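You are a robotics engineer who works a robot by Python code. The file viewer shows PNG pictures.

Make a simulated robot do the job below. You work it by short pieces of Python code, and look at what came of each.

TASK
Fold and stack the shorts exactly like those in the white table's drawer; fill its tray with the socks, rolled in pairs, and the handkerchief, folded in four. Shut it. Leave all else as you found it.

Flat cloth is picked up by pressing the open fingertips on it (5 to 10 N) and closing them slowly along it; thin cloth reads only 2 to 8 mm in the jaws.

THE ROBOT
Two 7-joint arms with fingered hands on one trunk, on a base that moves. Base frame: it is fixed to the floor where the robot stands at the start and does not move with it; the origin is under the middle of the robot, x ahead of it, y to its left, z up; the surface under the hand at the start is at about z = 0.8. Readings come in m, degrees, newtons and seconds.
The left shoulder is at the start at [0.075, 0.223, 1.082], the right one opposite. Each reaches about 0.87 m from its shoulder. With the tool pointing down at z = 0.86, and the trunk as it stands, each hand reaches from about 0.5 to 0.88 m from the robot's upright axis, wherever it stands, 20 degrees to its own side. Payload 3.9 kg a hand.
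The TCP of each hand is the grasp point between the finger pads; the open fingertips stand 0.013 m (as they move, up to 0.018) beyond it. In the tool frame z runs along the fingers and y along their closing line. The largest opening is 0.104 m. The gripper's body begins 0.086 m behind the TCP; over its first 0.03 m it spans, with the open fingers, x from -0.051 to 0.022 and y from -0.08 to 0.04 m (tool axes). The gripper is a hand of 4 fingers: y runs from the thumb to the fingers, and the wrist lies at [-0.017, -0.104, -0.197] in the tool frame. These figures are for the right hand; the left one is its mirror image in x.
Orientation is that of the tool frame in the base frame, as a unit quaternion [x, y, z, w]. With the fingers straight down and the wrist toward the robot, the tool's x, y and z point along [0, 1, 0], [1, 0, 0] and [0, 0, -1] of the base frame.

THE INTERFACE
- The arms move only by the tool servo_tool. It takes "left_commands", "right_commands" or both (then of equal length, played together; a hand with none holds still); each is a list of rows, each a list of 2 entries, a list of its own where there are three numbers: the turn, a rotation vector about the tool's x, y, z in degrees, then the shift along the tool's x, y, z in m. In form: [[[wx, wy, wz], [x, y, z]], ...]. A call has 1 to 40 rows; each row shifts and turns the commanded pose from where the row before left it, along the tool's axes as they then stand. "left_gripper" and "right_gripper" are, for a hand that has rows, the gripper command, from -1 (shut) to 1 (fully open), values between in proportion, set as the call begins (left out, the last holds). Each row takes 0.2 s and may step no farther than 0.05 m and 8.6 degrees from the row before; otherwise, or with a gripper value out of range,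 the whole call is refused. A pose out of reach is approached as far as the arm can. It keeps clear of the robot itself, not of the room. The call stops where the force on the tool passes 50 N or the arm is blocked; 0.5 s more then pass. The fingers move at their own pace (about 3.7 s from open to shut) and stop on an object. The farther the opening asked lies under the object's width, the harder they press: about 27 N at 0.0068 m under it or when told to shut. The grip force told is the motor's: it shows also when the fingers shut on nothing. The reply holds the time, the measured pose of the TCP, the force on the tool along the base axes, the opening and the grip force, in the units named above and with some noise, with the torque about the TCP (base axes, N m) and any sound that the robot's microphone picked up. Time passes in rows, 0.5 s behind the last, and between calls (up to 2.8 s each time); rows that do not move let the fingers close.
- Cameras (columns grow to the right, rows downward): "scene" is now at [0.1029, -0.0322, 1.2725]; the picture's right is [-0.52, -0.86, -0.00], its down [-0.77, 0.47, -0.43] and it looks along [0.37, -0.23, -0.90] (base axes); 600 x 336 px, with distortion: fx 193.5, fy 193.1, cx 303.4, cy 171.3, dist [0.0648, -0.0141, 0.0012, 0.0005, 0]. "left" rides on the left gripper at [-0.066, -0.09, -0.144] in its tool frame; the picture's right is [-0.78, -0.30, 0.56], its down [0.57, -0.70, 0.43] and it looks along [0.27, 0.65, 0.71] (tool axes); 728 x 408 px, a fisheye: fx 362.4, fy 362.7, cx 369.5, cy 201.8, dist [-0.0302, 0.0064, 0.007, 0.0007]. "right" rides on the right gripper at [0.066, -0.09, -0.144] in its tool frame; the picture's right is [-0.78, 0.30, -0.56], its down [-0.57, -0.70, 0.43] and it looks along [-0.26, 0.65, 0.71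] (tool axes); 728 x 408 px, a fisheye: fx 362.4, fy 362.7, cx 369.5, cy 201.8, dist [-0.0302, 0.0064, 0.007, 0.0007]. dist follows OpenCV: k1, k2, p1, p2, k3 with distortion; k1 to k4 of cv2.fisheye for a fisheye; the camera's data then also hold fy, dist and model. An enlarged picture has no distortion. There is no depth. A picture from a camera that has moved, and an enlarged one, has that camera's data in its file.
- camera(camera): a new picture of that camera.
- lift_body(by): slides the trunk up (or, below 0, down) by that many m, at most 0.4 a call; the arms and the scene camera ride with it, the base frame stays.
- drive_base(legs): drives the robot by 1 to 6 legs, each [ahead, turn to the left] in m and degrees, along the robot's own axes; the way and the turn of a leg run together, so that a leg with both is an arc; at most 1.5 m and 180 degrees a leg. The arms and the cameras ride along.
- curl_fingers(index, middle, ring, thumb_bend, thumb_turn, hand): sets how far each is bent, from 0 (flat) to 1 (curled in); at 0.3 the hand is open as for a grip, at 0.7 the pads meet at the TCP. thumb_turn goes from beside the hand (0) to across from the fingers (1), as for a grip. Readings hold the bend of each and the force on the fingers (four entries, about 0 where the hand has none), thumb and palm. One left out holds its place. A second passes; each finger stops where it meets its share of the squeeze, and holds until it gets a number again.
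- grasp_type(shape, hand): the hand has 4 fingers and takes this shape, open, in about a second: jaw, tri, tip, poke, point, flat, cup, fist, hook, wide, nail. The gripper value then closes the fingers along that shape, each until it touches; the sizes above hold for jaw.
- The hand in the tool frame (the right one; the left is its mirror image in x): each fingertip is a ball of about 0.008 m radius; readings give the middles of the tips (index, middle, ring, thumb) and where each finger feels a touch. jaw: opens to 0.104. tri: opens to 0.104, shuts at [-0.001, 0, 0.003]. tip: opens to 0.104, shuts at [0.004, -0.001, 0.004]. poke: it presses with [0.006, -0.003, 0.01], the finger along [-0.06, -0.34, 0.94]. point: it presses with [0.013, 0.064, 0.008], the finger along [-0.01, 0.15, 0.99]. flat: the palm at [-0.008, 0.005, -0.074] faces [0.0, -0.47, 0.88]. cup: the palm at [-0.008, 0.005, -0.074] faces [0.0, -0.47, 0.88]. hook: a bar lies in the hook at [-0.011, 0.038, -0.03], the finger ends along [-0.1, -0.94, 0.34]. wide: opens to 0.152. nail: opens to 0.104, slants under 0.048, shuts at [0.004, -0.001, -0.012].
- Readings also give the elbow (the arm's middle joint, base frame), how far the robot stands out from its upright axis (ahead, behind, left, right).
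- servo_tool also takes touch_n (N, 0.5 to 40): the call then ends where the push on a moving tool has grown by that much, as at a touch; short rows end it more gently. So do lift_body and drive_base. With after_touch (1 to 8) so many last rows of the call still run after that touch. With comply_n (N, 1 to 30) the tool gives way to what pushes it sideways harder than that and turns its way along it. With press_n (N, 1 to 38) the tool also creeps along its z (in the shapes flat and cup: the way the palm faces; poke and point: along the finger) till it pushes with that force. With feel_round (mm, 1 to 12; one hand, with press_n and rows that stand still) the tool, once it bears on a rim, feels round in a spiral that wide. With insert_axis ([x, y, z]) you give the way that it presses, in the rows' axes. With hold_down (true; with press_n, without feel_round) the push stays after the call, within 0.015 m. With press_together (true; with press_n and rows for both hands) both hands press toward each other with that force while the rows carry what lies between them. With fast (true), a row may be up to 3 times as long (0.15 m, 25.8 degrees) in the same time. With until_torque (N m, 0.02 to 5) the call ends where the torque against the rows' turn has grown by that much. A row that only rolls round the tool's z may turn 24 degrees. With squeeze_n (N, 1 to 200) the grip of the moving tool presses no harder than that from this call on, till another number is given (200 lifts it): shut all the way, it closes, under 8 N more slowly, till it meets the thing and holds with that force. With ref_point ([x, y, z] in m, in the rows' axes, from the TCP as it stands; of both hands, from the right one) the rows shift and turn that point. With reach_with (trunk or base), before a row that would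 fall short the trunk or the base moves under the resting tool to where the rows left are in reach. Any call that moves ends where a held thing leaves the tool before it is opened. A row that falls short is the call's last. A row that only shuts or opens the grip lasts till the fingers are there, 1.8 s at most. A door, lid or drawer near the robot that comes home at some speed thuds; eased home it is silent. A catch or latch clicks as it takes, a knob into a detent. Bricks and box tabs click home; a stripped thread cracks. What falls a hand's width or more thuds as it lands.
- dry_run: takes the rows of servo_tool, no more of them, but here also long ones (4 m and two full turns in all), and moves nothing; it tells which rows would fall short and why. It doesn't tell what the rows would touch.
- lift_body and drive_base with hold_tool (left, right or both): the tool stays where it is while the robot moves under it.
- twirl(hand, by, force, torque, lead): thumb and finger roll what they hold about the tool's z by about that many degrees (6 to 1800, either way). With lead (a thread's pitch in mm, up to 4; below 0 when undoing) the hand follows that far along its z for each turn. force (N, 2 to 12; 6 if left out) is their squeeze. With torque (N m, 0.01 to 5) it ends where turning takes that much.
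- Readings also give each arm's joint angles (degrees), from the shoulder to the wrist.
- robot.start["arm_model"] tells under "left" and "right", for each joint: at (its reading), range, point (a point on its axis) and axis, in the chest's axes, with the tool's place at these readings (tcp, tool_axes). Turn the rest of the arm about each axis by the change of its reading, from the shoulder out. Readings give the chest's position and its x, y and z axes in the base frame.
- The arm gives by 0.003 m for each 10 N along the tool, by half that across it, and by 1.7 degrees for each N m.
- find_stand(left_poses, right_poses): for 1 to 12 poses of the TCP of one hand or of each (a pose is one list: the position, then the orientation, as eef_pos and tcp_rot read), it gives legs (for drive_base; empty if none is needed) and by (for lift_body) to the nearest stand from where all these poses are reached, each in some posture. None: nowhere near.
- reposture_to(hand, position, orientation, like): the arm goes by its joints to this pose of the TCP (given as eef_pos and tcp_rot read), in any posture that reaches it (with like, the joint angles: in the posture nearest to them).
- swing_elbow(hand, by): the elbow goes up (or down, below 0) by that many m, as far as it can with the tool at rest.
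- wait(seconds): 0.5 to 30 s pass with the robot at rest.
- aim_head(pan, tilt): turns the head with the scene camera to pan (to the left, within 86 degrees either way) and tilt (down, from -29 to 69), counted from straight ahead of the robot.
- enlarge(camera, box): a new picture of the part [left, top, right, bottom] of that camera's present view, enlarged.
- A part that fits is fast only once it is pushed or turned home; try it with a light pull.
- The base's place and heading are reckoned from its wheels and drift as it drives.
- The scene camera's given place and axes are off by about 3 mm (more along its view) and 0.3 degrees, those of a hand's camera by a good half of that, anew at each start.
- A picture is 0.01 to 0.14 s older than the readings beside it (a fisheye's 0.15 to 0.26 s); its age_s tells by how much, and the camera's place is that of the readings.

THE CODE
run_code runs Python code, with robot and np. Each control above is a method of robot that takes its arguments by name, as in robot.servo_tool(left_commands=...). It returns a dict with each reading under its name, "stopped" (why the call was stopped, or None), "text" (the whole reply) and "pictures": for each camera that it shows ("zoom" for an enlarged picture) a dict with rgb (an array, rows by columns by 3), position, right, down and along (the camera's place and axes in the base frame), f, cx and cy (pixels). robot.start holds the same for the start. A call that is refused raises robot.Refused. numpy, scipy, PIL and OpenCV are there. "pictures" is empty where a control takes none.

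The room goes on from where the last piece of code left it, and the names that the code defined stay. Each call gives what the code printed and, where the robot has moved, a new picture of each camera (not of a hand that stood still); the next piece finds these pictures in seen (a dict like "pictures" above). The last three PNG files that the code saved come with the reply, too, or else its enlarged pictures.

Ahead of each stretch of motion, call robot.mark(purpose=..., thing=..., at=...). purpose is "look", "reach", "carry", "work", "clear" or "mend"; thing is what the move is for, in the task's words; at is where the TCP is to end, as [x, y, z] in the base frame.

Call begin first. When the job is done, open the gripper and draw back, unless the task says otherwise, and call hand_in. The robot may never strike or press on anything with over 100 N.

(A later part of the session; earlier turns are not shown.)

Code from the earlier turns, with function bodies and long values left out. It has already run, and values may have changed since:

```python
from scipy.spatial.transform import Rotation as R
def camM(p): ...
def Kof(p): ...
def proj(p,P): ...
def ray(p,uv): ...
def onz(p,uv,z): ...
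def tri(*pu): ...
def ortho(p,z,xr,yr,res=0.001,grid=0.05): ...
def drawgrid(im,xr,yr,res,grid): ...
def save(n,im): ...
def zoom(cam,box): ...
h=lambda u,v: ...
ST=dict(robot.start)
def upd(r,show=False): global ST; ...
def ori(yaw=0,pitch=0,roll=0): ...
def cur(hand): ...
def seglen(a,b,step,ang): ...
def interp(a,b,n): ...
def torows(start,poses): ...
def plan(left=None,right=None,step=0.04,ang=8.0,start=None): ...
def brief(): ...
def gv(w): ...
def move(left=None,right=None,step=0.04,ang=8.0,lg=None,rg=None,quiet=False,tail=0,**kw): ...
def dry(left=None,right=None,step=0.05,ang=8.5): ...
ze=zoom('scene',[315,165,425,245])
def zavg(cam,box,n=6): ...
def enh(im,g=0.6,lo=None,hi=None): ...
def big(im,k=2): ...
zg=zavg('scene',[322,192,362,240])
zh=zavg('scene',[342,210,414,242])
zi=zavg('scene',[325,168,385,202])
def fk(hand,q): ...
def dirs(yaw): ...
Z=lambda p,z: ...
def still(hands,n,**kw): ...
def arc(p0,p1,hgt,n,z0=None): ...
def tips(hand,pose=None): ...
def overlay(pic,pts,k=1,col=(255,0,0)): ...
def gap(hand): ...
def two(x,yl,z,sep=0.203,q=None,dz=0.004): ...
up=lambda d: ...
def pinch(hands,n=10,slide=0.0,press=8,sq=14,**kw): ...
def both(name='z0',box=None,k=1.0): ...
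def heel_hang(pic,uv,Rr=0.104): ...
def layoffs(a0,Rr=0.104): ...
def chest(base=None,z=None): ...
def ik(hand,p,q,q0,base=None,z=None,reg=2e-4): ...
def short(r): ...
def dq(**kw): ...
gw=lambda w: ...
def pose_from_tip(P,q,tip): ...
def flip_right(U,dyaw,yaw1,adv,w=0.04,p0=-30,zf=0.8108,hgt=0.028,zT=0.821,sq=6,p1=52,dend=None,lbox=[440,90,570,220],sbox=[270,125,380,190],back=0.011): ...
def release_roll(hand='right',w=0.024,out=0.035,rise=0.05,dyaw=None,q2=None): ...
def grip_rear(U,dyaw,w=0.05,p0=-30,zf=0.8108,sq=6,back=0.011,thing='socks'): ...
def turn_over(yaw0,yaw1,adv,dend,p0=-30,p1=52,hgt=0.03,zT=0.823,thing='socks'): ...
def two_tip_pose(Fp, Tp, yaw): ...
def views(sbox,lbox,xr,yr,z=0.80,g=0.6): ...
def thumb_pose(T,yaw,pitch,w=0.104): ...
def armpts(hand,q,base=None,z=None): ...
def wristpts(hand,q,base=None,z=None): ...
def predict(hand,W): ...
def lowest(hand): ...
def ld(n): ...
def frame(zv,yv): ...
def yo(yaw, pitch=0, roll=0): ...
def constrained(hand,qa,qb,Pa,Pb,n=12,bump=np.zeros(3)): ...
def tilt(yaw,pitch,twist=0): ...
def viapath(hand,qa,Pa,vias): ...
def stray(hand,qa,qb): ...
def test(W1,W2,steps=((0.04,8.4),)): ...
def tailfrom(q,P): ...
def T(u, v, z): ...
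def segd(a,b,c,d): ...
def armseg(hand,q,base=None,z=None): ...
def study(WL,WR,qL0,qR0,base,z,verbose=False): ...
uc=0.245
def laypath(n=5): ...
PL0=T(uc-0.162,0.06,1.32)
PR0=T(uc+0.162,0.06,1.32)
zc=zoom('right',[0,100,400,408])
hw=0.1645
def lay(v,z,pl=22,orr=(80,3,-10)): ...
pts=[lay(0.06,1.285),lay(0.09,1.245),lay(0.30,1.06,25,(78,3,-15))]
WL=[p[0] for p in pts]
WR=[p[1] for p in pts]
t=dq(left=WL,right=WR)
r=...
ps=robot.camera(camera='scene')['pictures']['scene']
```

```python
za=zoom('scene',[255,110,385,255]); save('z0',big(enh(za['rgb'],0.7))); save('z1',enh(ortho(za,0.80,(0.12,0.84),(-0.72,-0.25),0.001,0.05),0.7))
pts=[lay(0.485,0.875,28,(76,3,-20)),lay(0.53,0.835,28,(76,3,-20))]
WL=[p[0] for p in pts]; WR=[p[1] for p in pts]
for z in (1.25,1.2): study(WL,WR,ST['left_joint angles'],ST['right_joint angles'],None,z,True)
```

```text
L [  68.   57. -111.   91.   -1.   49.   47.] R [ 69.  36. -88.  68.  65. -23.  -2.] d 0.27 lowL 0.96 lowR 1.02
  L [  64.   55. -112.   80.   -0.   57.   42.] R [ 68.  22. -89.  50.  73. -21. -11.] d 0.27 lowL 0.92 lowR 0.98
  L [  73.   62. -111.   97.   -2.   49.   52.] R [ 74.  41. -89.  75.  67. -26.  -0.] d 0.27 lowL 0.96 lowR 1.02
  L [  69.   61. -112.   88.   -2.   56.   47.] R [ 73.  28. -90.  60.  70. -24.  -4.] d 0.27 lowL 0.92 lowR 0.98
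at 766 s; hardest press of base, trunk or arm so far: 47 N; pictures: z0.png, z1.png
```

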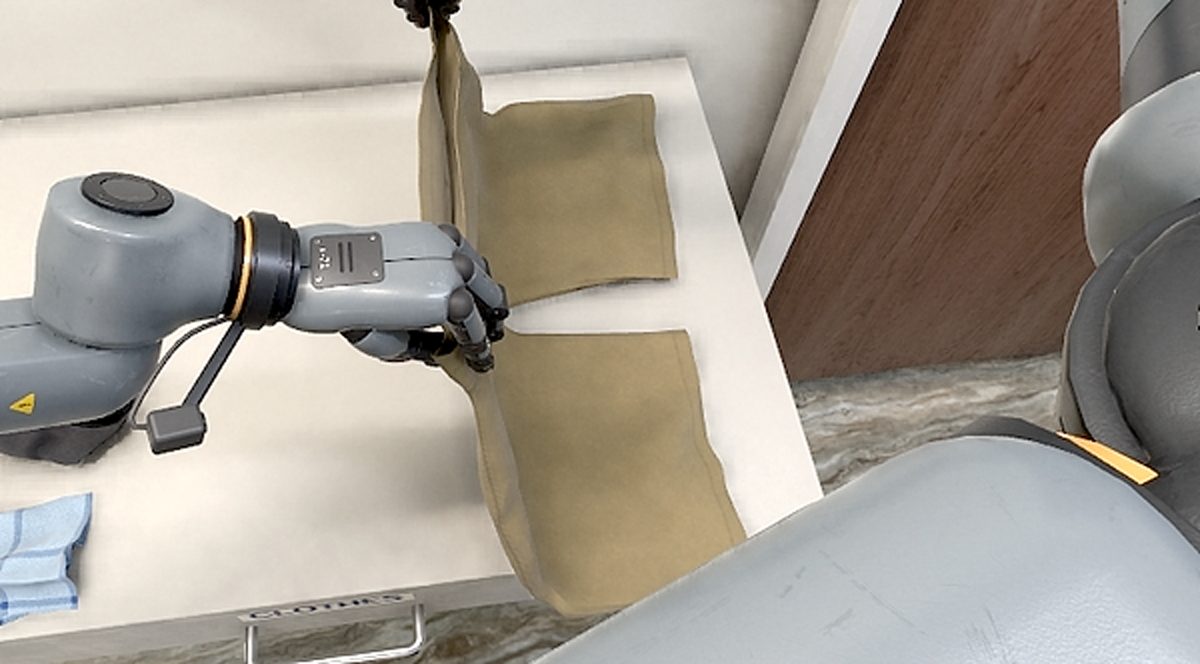

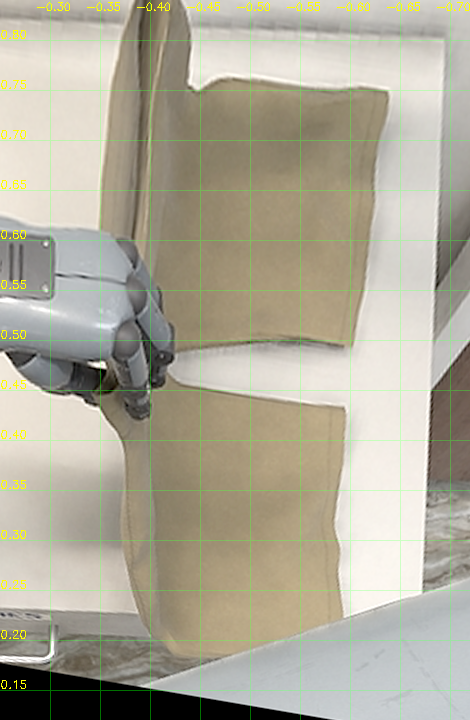

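```python
r=upd(robot.lift_body(by=-0.16,hold_tool='both')); print(r['stopped'])
pts=[lay(0.485,0.875,28,(76,3,-20)),lay(0.53,0.832,30,(78,0,-18))]
WL=[p[0] for p in pts]; WR=[p[1] for p in pts]
t=dq(left=WL,right=WR); print(t[:200])
if 'every' in t:
    r=move(left=WL,right=WR,step=0.02,ang=7)
print(gap('left'),gap('right'),lowest('left'),lowest('right'))
za=zoom('scene',[185,100,385,260]); save('z0',big(enh(za['rgb'],0.7))); save('z1',enh(ortho(za,0.80,(0.12,0.84),(-0.72,-0.0),0.001,0.05),0.7))
```

```text
None
every row is in reach
  >> ["left joints allow a turn about the tool's z of: [360.0, -220.0]", "right joints allow a turn about the tool's z of: [0.0, 0.0]", 'hardest press of base, trunk or arm so far: 47 N', 'stops so far: 1']
left [ 0.3147 -0.1437  0.8321] F [0.9, -0.7, 0.5] w 0.0 gf 20.2 elb [0.077, 0.1141, 1.1761] q [65.5, 56.8, -111.6, 81.7, 0.2, 59.0, 43.3]
right [ 0.6438 -0.1565  0.8317] F [-0.8, -0.1, -0.3] w 0.0 gf 20.7 elb [0.3428, -0.472, 1.1639] q [76.1, 21.5, -96.0, 49.0, 89.1, -23.3, -17.9]
t 773.3 base [-0.0799, -0.3668, 18.3] chest z 1.2215
[0.0155 0.0157] [0.0166 0.0145] [1.176 0.912 0.951 0.929] [1.165 1.017 1.025 0.983]
at 773 s; hardest press of base, trunk or arm so far: 47 N; pictures: scene, right, left, z0.png, z1.png
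```

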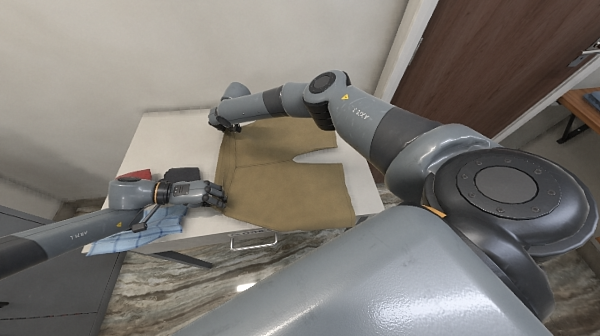

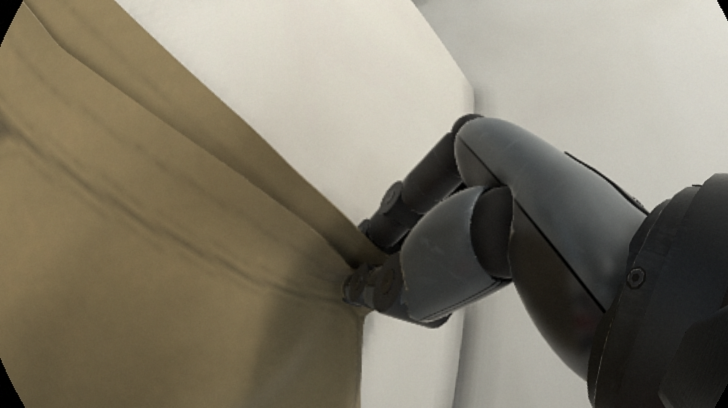

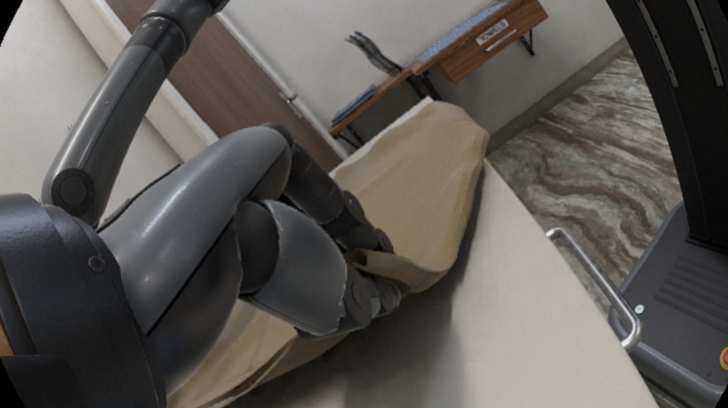

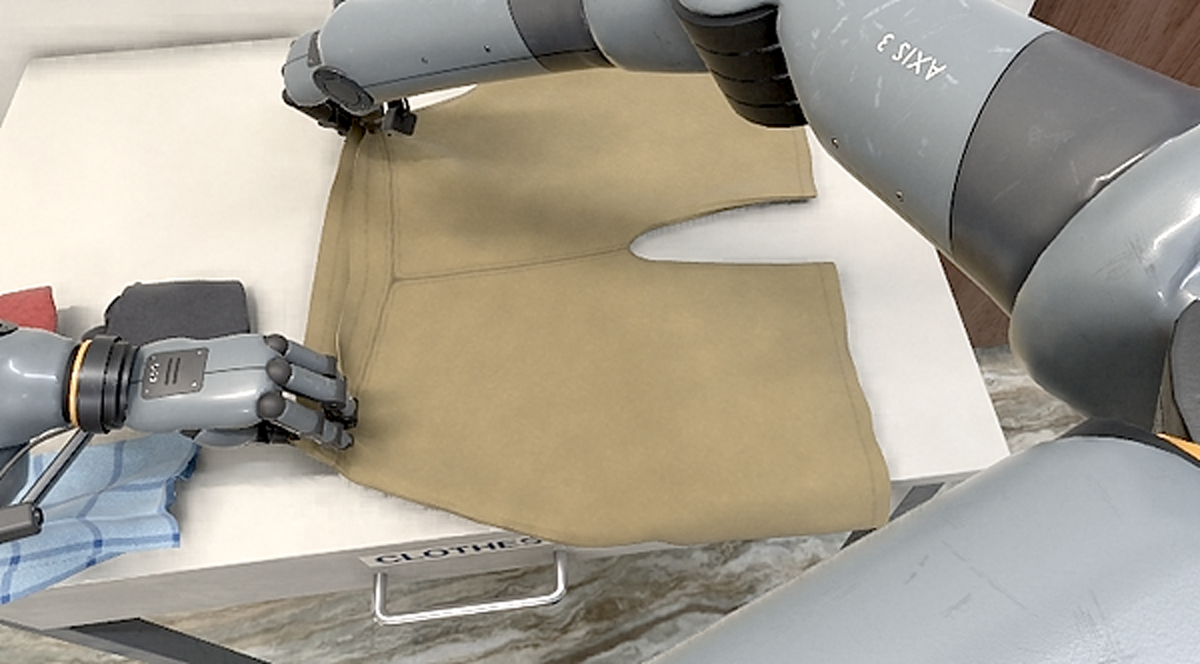

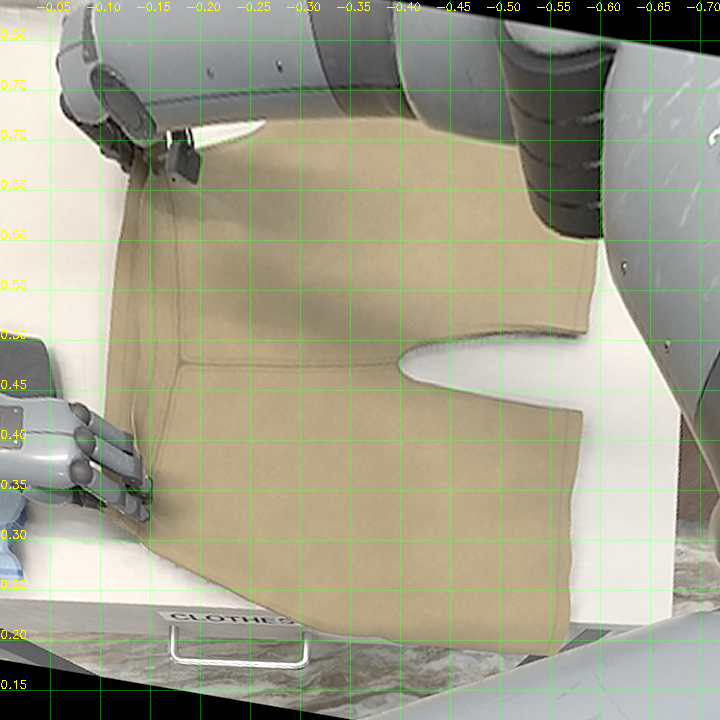

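```python
import os
for n in ['ze','zf','zg','zh','zi']:
    p=globals().get(n)
    if isinstance(p,dict): print(n,np.round(p['position'],3),p['rgb'].shape,round(p['f'],0))
print(sorted(os.listdir('pics'))[:60])
```

```text
ze [-0.313 -0.018  1.412] (332, 600, 3) 809.0
zf [-0.313 -0.018  1.412] (332, 600, 3) 1607.0
zg [-0.313 -0.018  1.412] (332, 600, 3) 1348.0
zh [-0.313 -0.018  1.412] (332, 600, 3) 1656.0
zi [-0.313 -0.018  1.412] (332, 600, 3) 1891.0
['000_left.json', '000_left.png', '000_right.json', '000_right.png', '000_scene.json', '000_scene.png', '001_left.json', '001_left.png', '001_right.json', '001_right.png', '001_scene.json', '001_scene.png', '002_zoom.json', '002_zoom.png', '003_zoom.json', '003_zoom.png', '004_zoom.json', '004_zoom.png', '005_zoom.json', '005_zoom.png', '006_zoom.json', '006_zoom.png', '007_zoom.json', '007_zoom.png', '009_scene.json', '009_scene.png', '011_scene.json', '011_scene.png', '012_left.json', '012_left.png', '012_right.json', '012_right.png', '012_scene.json', '012_scene.png', '016_left.json', '016_left.png', '016_right.json', '016_right.png', '016_scene.json', '016_scene.png', '017_zoom.json', '017_zoom.png', '018_zoom.json', '018_zoom.png', '019_zoom.json', '019_zoom.png', '022_left.json', '022_left.png', '022_right.json', '022_right.png', '022_scene.json', '022_scene.png', '025_left.json', '025_left.png', '025_right.json', '025_right.png', '025_scene.json', '025_scene.png', '026_zoom.json', '026_zoom.png']
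at 773 s; hardest press of base, trunk or arm so far: 47 N; pictures: none, as the robot has not moved
```

```python
save('z0',big(enh(zg['rgb'],0.7))); save('z1',big(enh(zh['rgb'],0.7))); save('z2',big(enh(zi['rgb'],0.7)))
print([f for f in sorted(os.listdir('pics')) if f.endswith('png')][28:60])
```

```text
['025_scene.png', '026_zoom.png', '030_left.png', '030_right.png', '030_scene.png', '032_left.png', '032_right.png', '032_scene.png', '034_zoom.png', '035_left.png', '035_right.png', '035_scene.png', '036_zoom.png', '037_zoom.png', '038_zoom.png', '039_zoom.png', '040_zoom.png', '041_zoom.png', '042_zoom.png', '043_zoom.png', '044_zoom.png', '045_zoom.png', '046_zoom.png', '047_zoom.png', '048_zoom.png', '049_zoom.png', '050_zoom.png', '051_zoom.png', '052_zoom.png', '053_zoom.png', '054_zoom.png', '055_zoom.png']
at 773 s; hardest press of base, trunk or arm so far: 47 N; pictures: z0.png, z1.png, z2.png
```

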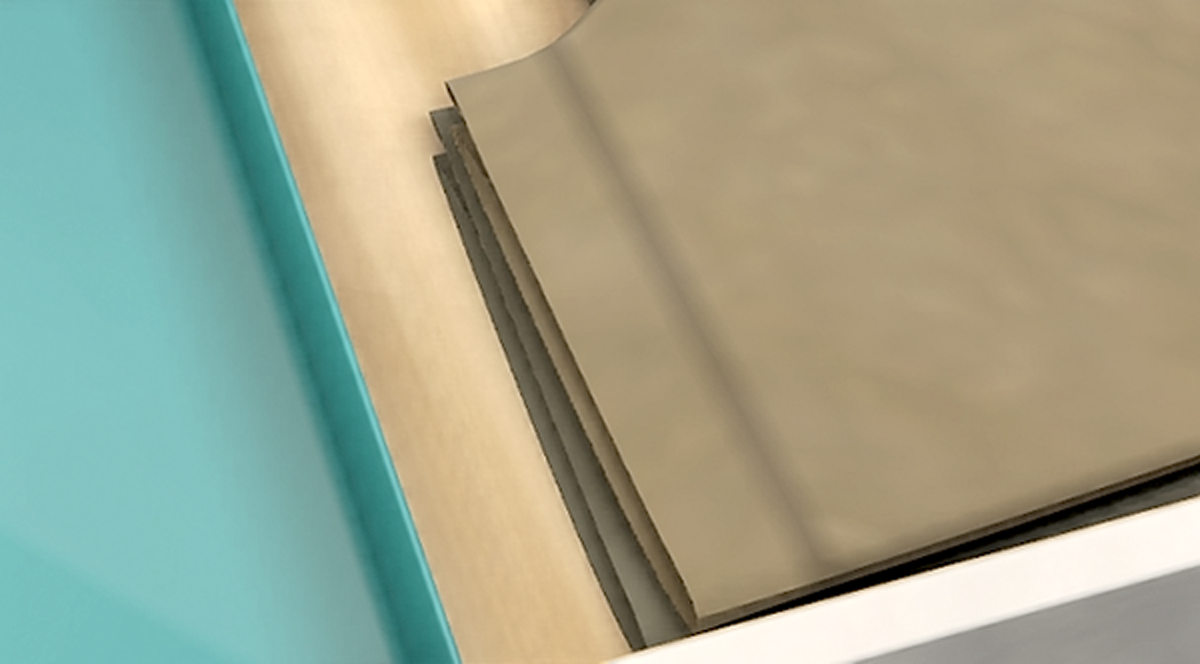

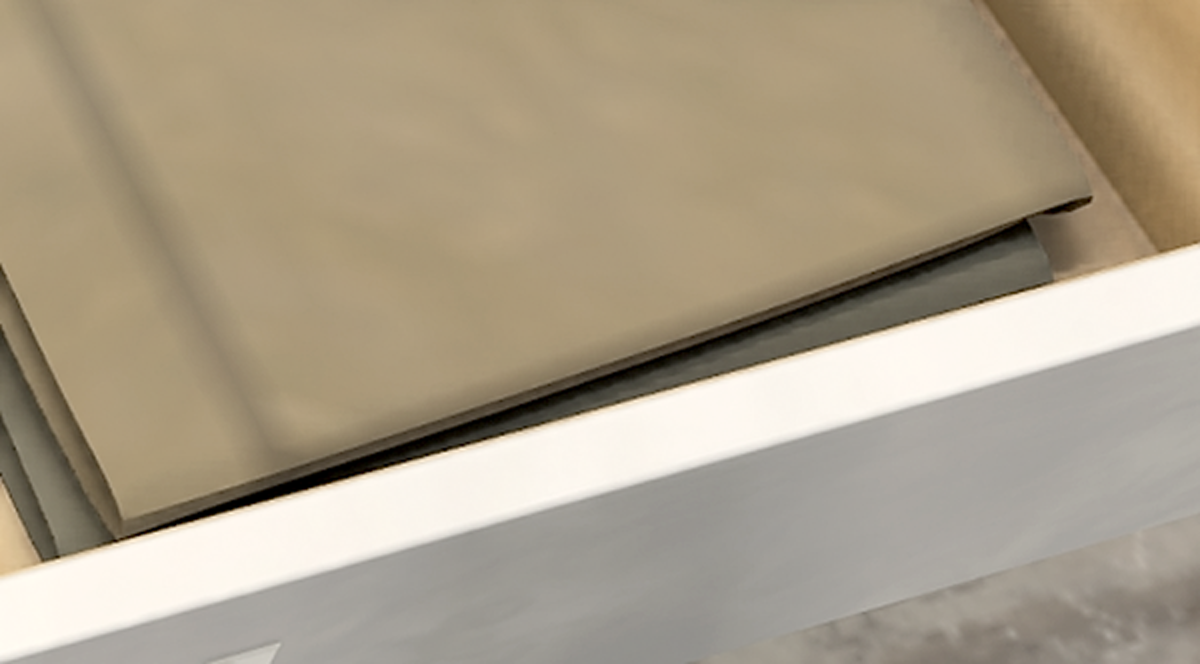

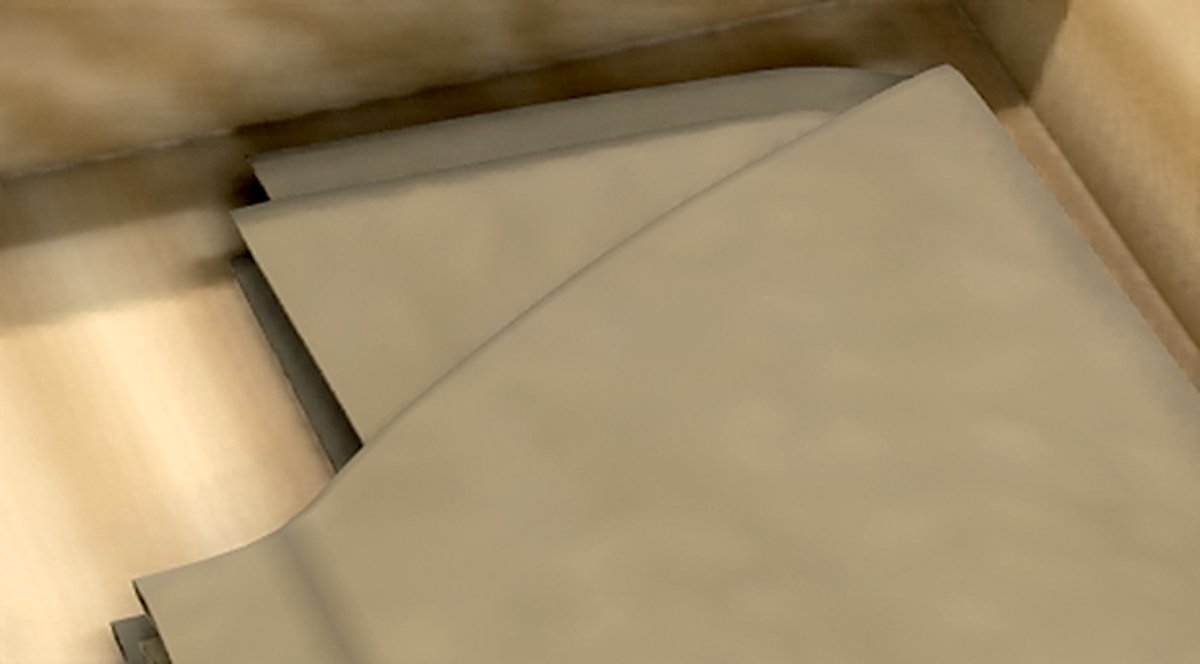

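```python
save('z0',big(enh(ze['rgb'],0.7))); save('z1',enh(ortho(ze,0.66,(-0.2,0.35),(-0.68,0.2),0.001,0.05),0.7))
p=ld('035_right'); save('z2',enh(p['rgb'],0.7))
```

```text
Traceback (most recent call last):
  File "code235", line 2, in <module>
    p=ld('035_right'); save('z2',enh(p['rgb'],0.7))
  File "code172", line 1, in ld
    def ld(n): return np.array(Image.open('pics/'+n).convert('RGB'))
                               ~~~~~~~~~~^^^^^^^^^^^
FileNotFoundError: [Errno 2] No such file or directory: 'pics/035_right'
at 773 s; hardest press of base, trunk or arm so far: 47 N; pictures: z0.png, z1.png
```

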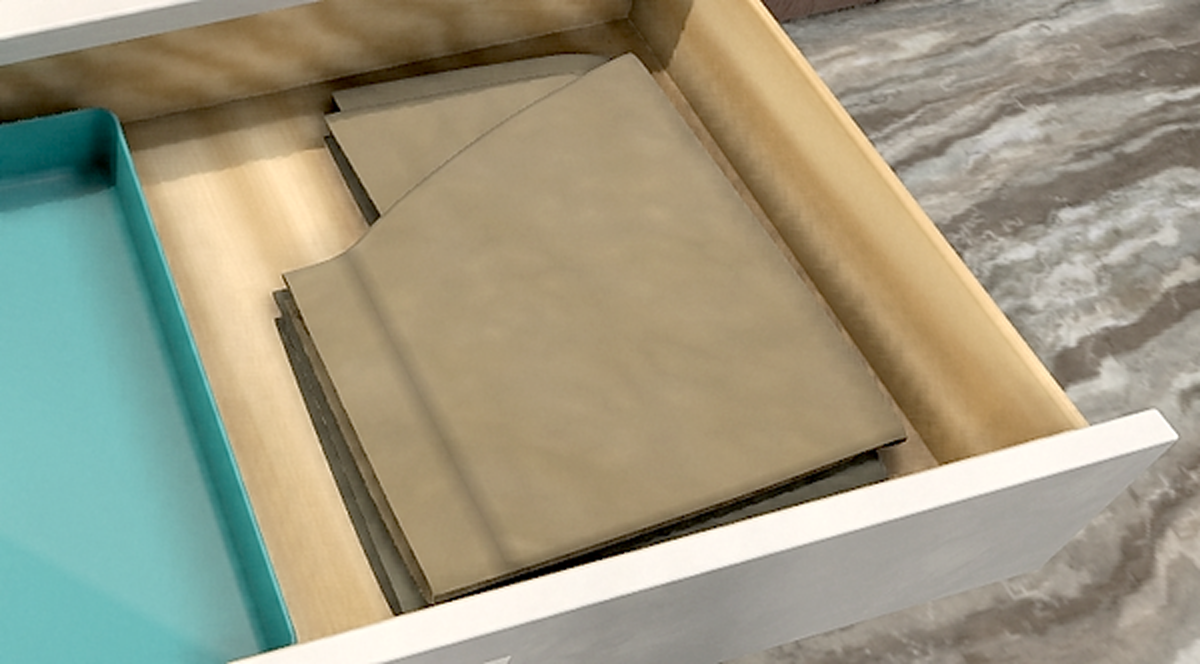

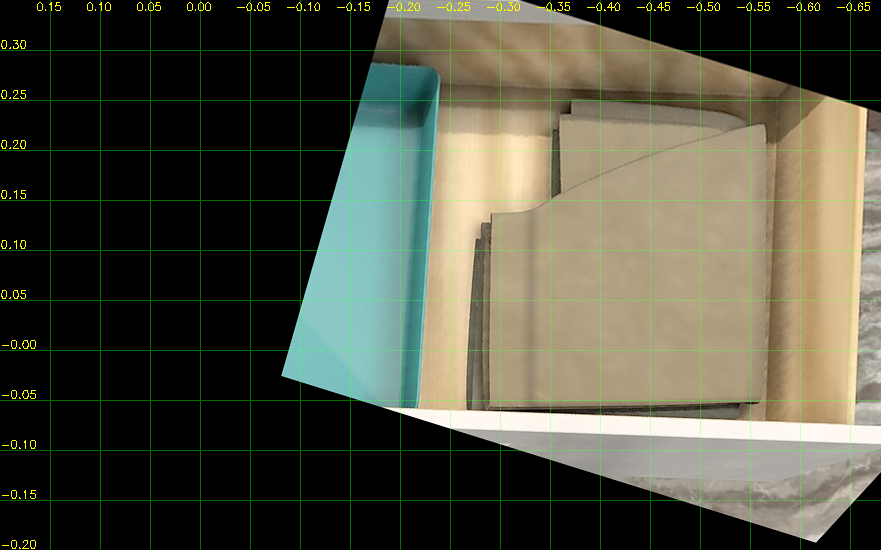

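```python
pL,qL=cur('left'); pR,qR=cur('right')
for o in [(45,45,0),(60,40,0),(30,45,0),(50,30,0)]:
    qg=ori(*o); Hg=np.array([0.20,-0.54,0.795])
    W=[(pR+[0,0.025,0.07],qR),((0.40,-0.42,0.95),ori(65,20,-10)),(Hg-qg.apply([0,0,0.07]),qg),(Hg,qg)]
    print(o,dq(right=W)[:200],predict('right',W))
def rollz(zv,phi):
    return frame(zv,(0,-1,0.3))*R.from_euler('z',-phi,degrees=True)
for base,z in [((-0.08,-0.367,18.3),1.22),((-0.04,-0.36,5),1.22),((-0.04,-0.36,5),1.15),((-0.06,-0.36,8),1.15)]:
    print(base,z); study([((0.635,-0.157,0.835),rollz((0.3,-0.55,-0.78),150))],[((0.73,-0.56,0.835),ori(-35,15,0))],[70,50,-90,60,100,30,100],[70,50,-70,60,130,-30,30],base,z,True)
print(rollz((0.3,-0.55,-0.78),150).as_matrix().round(2))
```

```text
(45, 45, 0) right hand would fall short: row 9, 10 (row 9: the arm would meet the robot's body; short by 0.055 m and 6.0 degrees; another posture of the arm reaches the last pose; with reach_with the robot looks  (array([1.178, 0.889, 0.86 , 0.852]), array([-50.,  75., -43., 123.,  50.,  55., -28.]))
(60, 40, 0) every row is in reach (array([1.191, 0.897, 0.878, 0.866]), array([-47.,  84., -43., 123.,  41.,  49., -18.]))
(30, 45, 0) right hand would fall short: row 8, 9, 10 (row 8: the arm would meet the robot's body; short by 0.047 m and 6.0 degrees; another posture of the arm reaches the last pose; with reach_with the robot loo (array([1.15 , 0.834, 0.86 , 0.852]), array([ -32.,   77.,  -60.,  108., -111.,  -71.,  154.]))
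(50, 30, 0) right hand would fall short: row 8, 9 (row 8: the arm would meet the robot's body; short by 0.031 m and 2.0 degrees; another posture of the arm reaches the last pose; with reach_with the robot looks f (array([1.191, 0.949, 0.913, 0.892]), array([-50.,  90., -40., 136.,  71.,  43., -40.]))
(-0.08, -0.367, 18.3) 1.22
  L [  81.   20. -112.   57.   67.  -28.  133.] R [ 59.  55. -90.  67.  29. -61. 114.] d 0.35 lowL 0.97 lowR 0.95
(-0.04, -0.36, 5) 1.22
  L [ 66.  52. -96.  88.  38. -40. 148.] R [ 66.  39. -96.  64.  29. -62. 113.] d 0.35 lowL 0.97 lowR 0.95
(-0.04, -0.36, 5) 1.15
  L [ 76.  58. -99.  97.  46. -43. 147.] R [ 71.  46. -93.  75.  32. -68. 109.] d 0.35 lowL 0.97 lowR 0.95
(-0.06, -0.36, 8) 1.15
  L [  81.   50. -103.   88.   52.  -40.  144.] R [ 70.  48. -93.  72.  33. -66. 108.] d 0.35 lowL 0.97 lowR 0.95
[[-0.77  0.56  0.3 ]
 [ 0.34  0.76 -0.55]
 [-0.54 -0.32 -0.78]]
at 773 s; hardest press of base, trunk or arm so far: 47 N; pictures: scene
```

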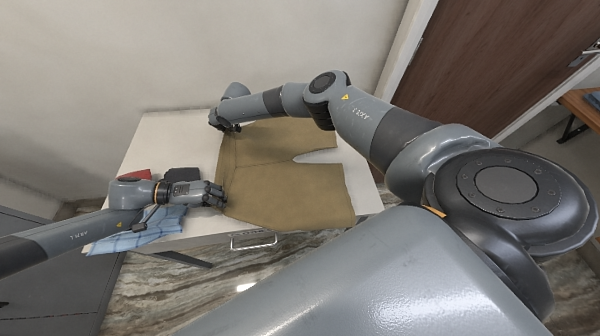

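```python
qg=ori(58,40,0); Hg=np.array([0.203,-0.54,0.807]); pre=Hg-qg.apply([0,0,0.065])
robot.mark(purpose='clear',thing='shorts',at=(pR+[0,0.025,0.07]).round(3).tolist())
r=move(right=[(pR+[0,0.001,-0.002],qR),(pR+[0,0.004,-0.004],qR),(pR+[0,0.012,-0.006],qR),(pR+[0,0.024,-0.004],qR),(pR+[-0.005,0.035,0.03],qR),(pR+[-0.02,0.02,0.08],qR)],step=0.02,rg=gv(0.065),quiet=True)
robot.mark(purpose='reach',thing='shorts',at=Hg.tolist())
W=[((0.40,-0.42,0.96),ori(66,20,-10)),((0.24,-0.56,0.90),ori(60,35,0)),(pre,qg)]
t=dq(right=W+[(Hg,qg)]); print(t[:200])
if 'every' in t: r=move(right=W,step=0.035,ang=7,tail=1)
print(lowest('right'))
za=zoom('scene',[185,100,385,260]); save('z0',big(enh(za['rgb'],0.7))); save('z1',enh(ortho(za,0.80,(0.12,0.84),(-0.72,-0.0),0.001,0.05),0.7))
zc=zoom('right',[170,170,410,408]); T_=np.vstack([tips('right',(Hg,qg)),Hg]); save('z2',overlay(dict(zc,rgb=enh(zc['rgb'],0.6)),T_))
```

```text
>> ["right joints allow a turn about the tool's z of: [0.0, 0.0]", 'hardest press of base, trunk or arm so far: 47 N', 'stops so far: 1']
every row is in reach
  >> ["right joints allow a turn about the tool's z of: [10.0, -160.0]", 'hardest press of base, trunk or arm so far: 47 N', 'stops so far: 1']
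left [ 0.3149 -0.1432  0.8319] F [0.5, -0.5, 0.3] w 0.0 gf 20.1 elb [0.078, 0.1131, 1.1779] q [66.1, 56.8, -112.4, 81.9, 0.9, 58.9, 42.9]
right [ 0.1806 -0.5753  0.8583] F [0.0, 0.1, -0.2] w 0.0641 gf 0.1 elb [-0.2029, -0.6409, 1.087] q [-66.5, 6.9, 18.6, 114.5, -60.9, 73.3, 61.2]
t 780.7 base [-0.0799, -0.3667, 18.3] chest z 1.2211
[1.087 0.891 0.943 0.931]
at 781 s; hardest press of base, trunk or arm so far: 47 N; pictures: scene, right, z0.png, z1.png, z2.png
```

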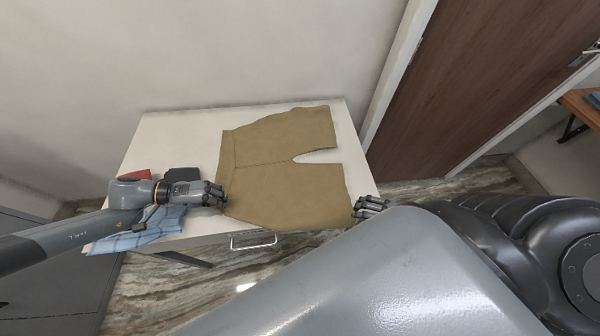

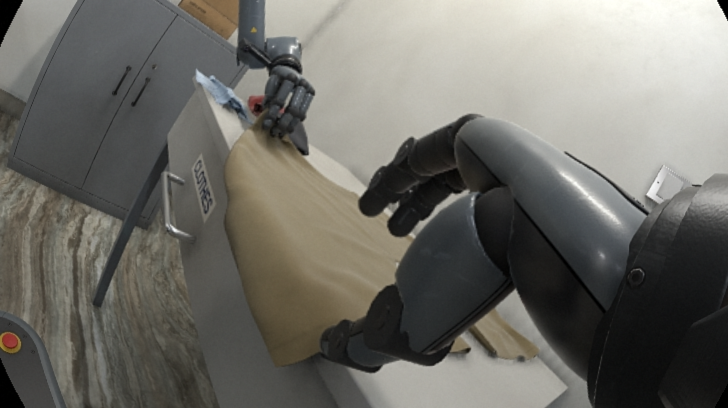

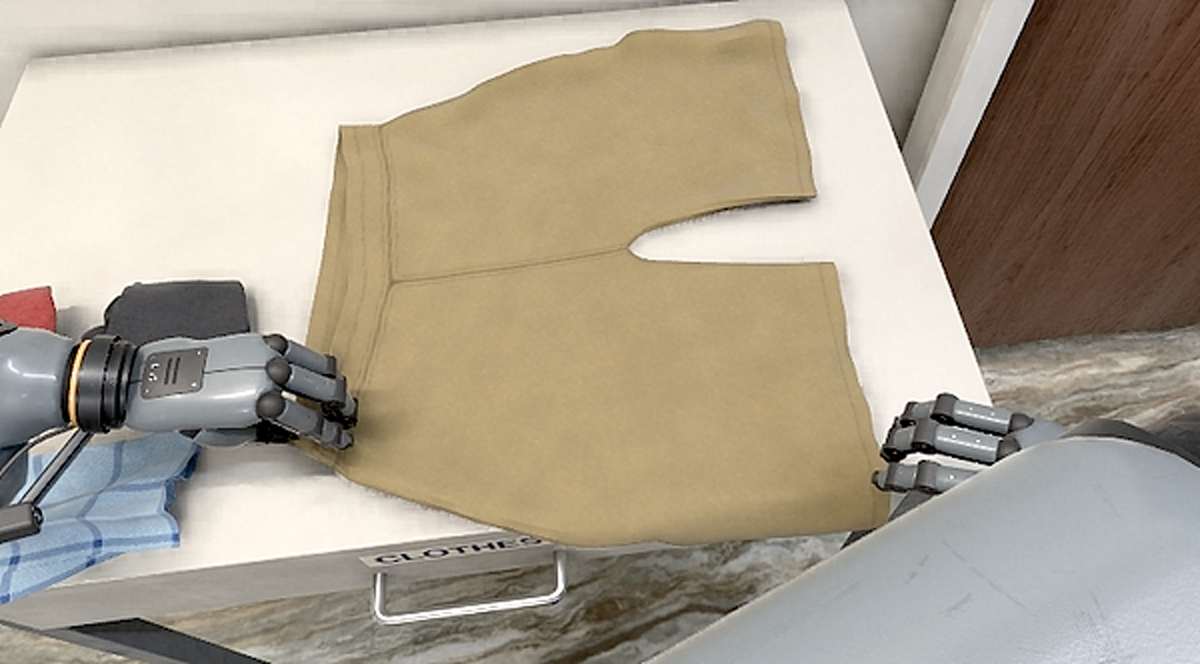

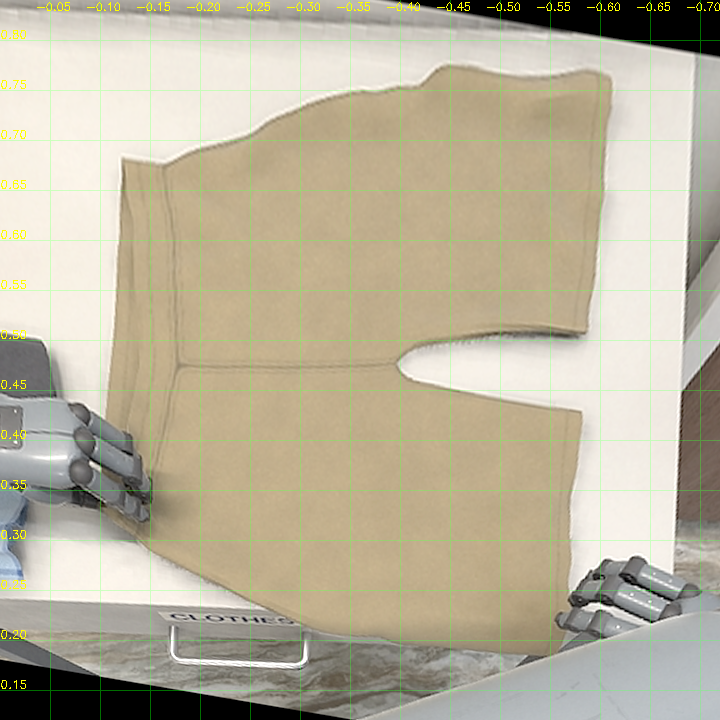

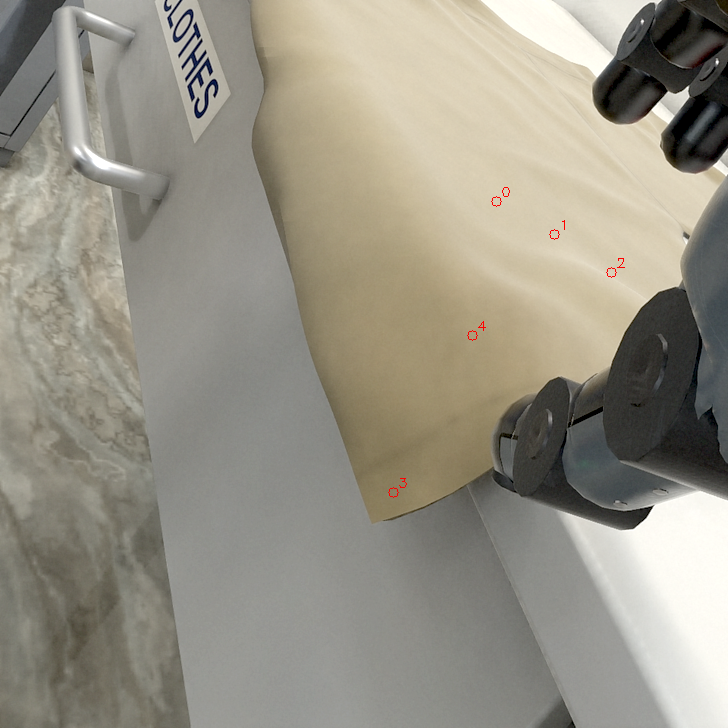

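```python
print(tri((zc,(372,522)),(za,h(888,528))), tri((zc,(358,470)),(za,h(872,530))))
for z in (0.775,0.785,0.795): print(z,onz(zc,[(372,522),(490,470),(305,340),(255,140)],z).round(3).tolist())
print('table top edge',onz(zc,[(540,520),(690,727)],0.8005).round(3).tolist())
pe=robot.camera(camera='right')['pictures']['right']
E=np.array([T(0,v,z) for z in (0.8005,0.775) for v in (0.0,0.05,0.1,0.15)])
save('z0',overlay(dict(zc,rgb=enh(zc['rgb'],0.6)),E))
```

```text
(array([ 0.1896, -0.565 ,  0.7681]), [0.0011, 0.0011]) (array([ 0.1898, -0.5514,  0.7696]), [0.0012, 0.0012])
0.775 [[0.181, -0.57, 0.775], [0.228, -0.555, 0.775], [0.182, -0.514, 0.775], [0.193, -0.413, 0.775]]
0.785 [[0.171, -0.578, 0.785], [0.214, -0.564, 0.785], [0.171, -0.526, 0.785], [0.181, -0.433, 0.785]]
0.795 [[0.16, -0.586, 0.795], [0.201, -0.573, 0.795], [0.161, -0.537, 0.795], [0.17, -0.452, 0.795]]
table top edge [[0.201, -0.591, 0.8], [0.213, -0.638, 0.8]]
at 781 s; hardest press of base, trunk or arm so far: 47 N; pictures: z0.png
```

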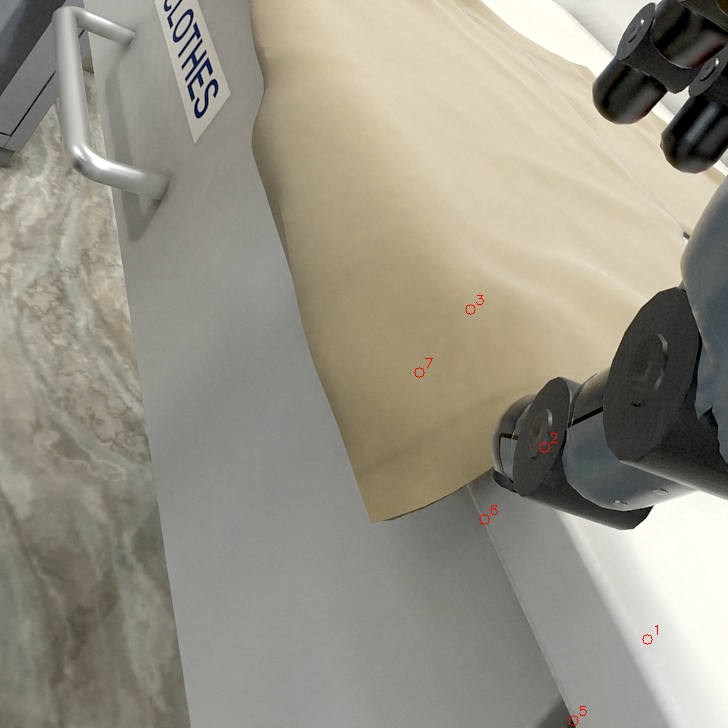

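```python
qg=ori(60,58,0); Ha=np.array([0.208,-0.528,0.789]); 
W=[(np.array([0.186,-0.592,0.815]),ori(59,52,0)),(Ha+[-0.012,-0.052,0.0],qg),(Ha,qg)]
t=dq(right=W); print(t[:200],predict('right',W))
robot.mark(purpose='reach',thing='shorts',at=Ha.tolist())
if 'every' in t: r=move(right=W,step=[0.025,0.02,0.012],ang=7,rg=gv(0.071),tail=1,touch_n=6)
print(tips('right').round(3),lowest('right'))
zc=zoom('right',[200,170,440,408]); save('z2',enh(zc['rgb'],0.6))
zl=zoom('left',[380,60,520,200]); save('z1',enh(zl['rgb'],0.6))
```

```text
every row is in reach (array([1.01 , 0.76 , 0.805, 0.809]), array([-49.,   3.,  13.,  89., -55.,  84.,  46.]))
  >> ["right joints allow a turn about the tool's z of: [60.0, -210.0]", 'hardest press of base, trunk or arm so far: 47 N', 'stops so far: 1']
left [ 0.3145 -0.1431  0.8319] F [0.6, -0.6, 0.2] w 0.0 gf 19.9 elb [0.0778, 0.114, 1.178] q [66.1, 56.8, -112.4, 82.0, 0.9, 58.8, 43.0]
right [ 0.2083 -0.5282  0.7885] F [-0.1, 0.2, 0.0] w 0.0693 gf 0.1 elb [-0.1431, -0.6642, 1.0261] q [-50.9, 12.6, 4.0, 90.7, -44.0, 77.6, 41.4]
t 787.1 base [-0.0799, -0.3667, 18.3] chest z 1.2205
[[ 0.212 -0.499  0.823]
 [ 0.231 -0.511  0.823]
 [ 0.25  -0.525  0.824]
 [ 0.199 -0.546  0.75 ]] [1.026 0.763 0.804 0.809]
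at 787 s; hardest press of base, trunk or arm so far: 47 N; pictures: scene, right, z2.png, z1.png
```

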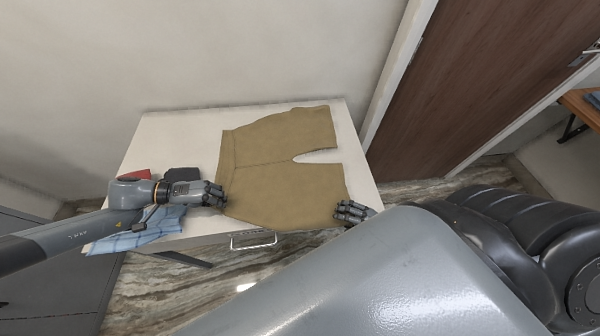

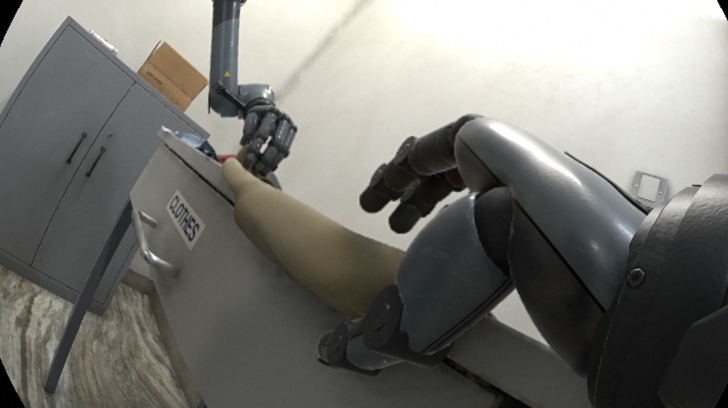

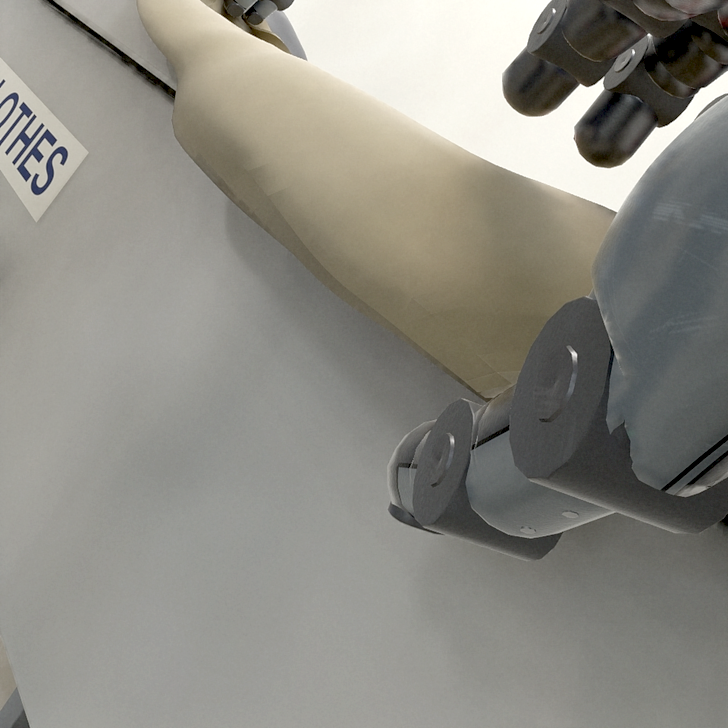

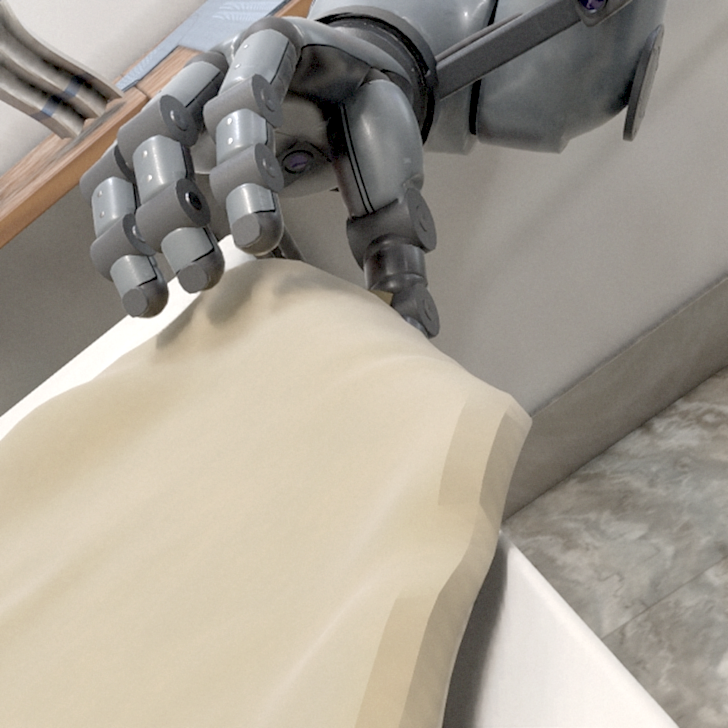

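```python
pR,qR=cur('right')
W=[(pR+[0.005,0.001,0.0],qR)]+[(pR+np.array([0.005,0.001,0])+np.array([-0.010,-0.008,0.028])*s,qR) for s in np.linspace(0.1,1,10)]
r=move(right=W,step=0.02,rg=-1,squeeze_n=20,tail=4)
print(gap('right'),tips('right').round(3))
zc=zoom('right',[200,170,440,408]); save('z2',enh(zc['rgb'],0.6))
zl=zoom('left',[380,60,520,200]); save('z1',enh(zl['rgb'],0.6))
```

```text
>> ['left_mean force: [0.65, -0.48, 0.2]', 'right_mean force: [-0.15, 0.38, -0.17]', "right joints allow a turn about the tool's z of: [50.0, -170.0]", 'hardest press of base, trunk or arm so far: 47 N', 'stops so far: 1']
left [ 0.3144 -0.1431  0.832 ] F [0.6, -0.5, 0.2] w 0.0 gf 19.5 elb [0.0778, 0.114, 1.178] q [66.1, 56.8, -112.4, 82.0, 0.9, 58.9, 43.0]
right [ 0.2031 -0.5352  0.8162] F [-0.4, 0.4, 0.0] w 0.0 gf 20.1 elb [-0.158, -0.668, 1.042] q [-54.8, 13.3, 5.2, 96.6, -43.4, 77.0, 43.8]
t 790.5 base [-0.0799, -0.3667, 18.3] chest z 1.2205
[0.0172 0.0199] [[ 0.2   -0.527  0.817]
 [ 0.216 -0.534  0.817]
 [ 0.228 -0.55   0.816]
 [ 0.202 -0.538  0.804]]
at 791 s; hardest press of base, trunk or arm so far: 47 N; pictures: scene, right, z2.png, z1.png
```

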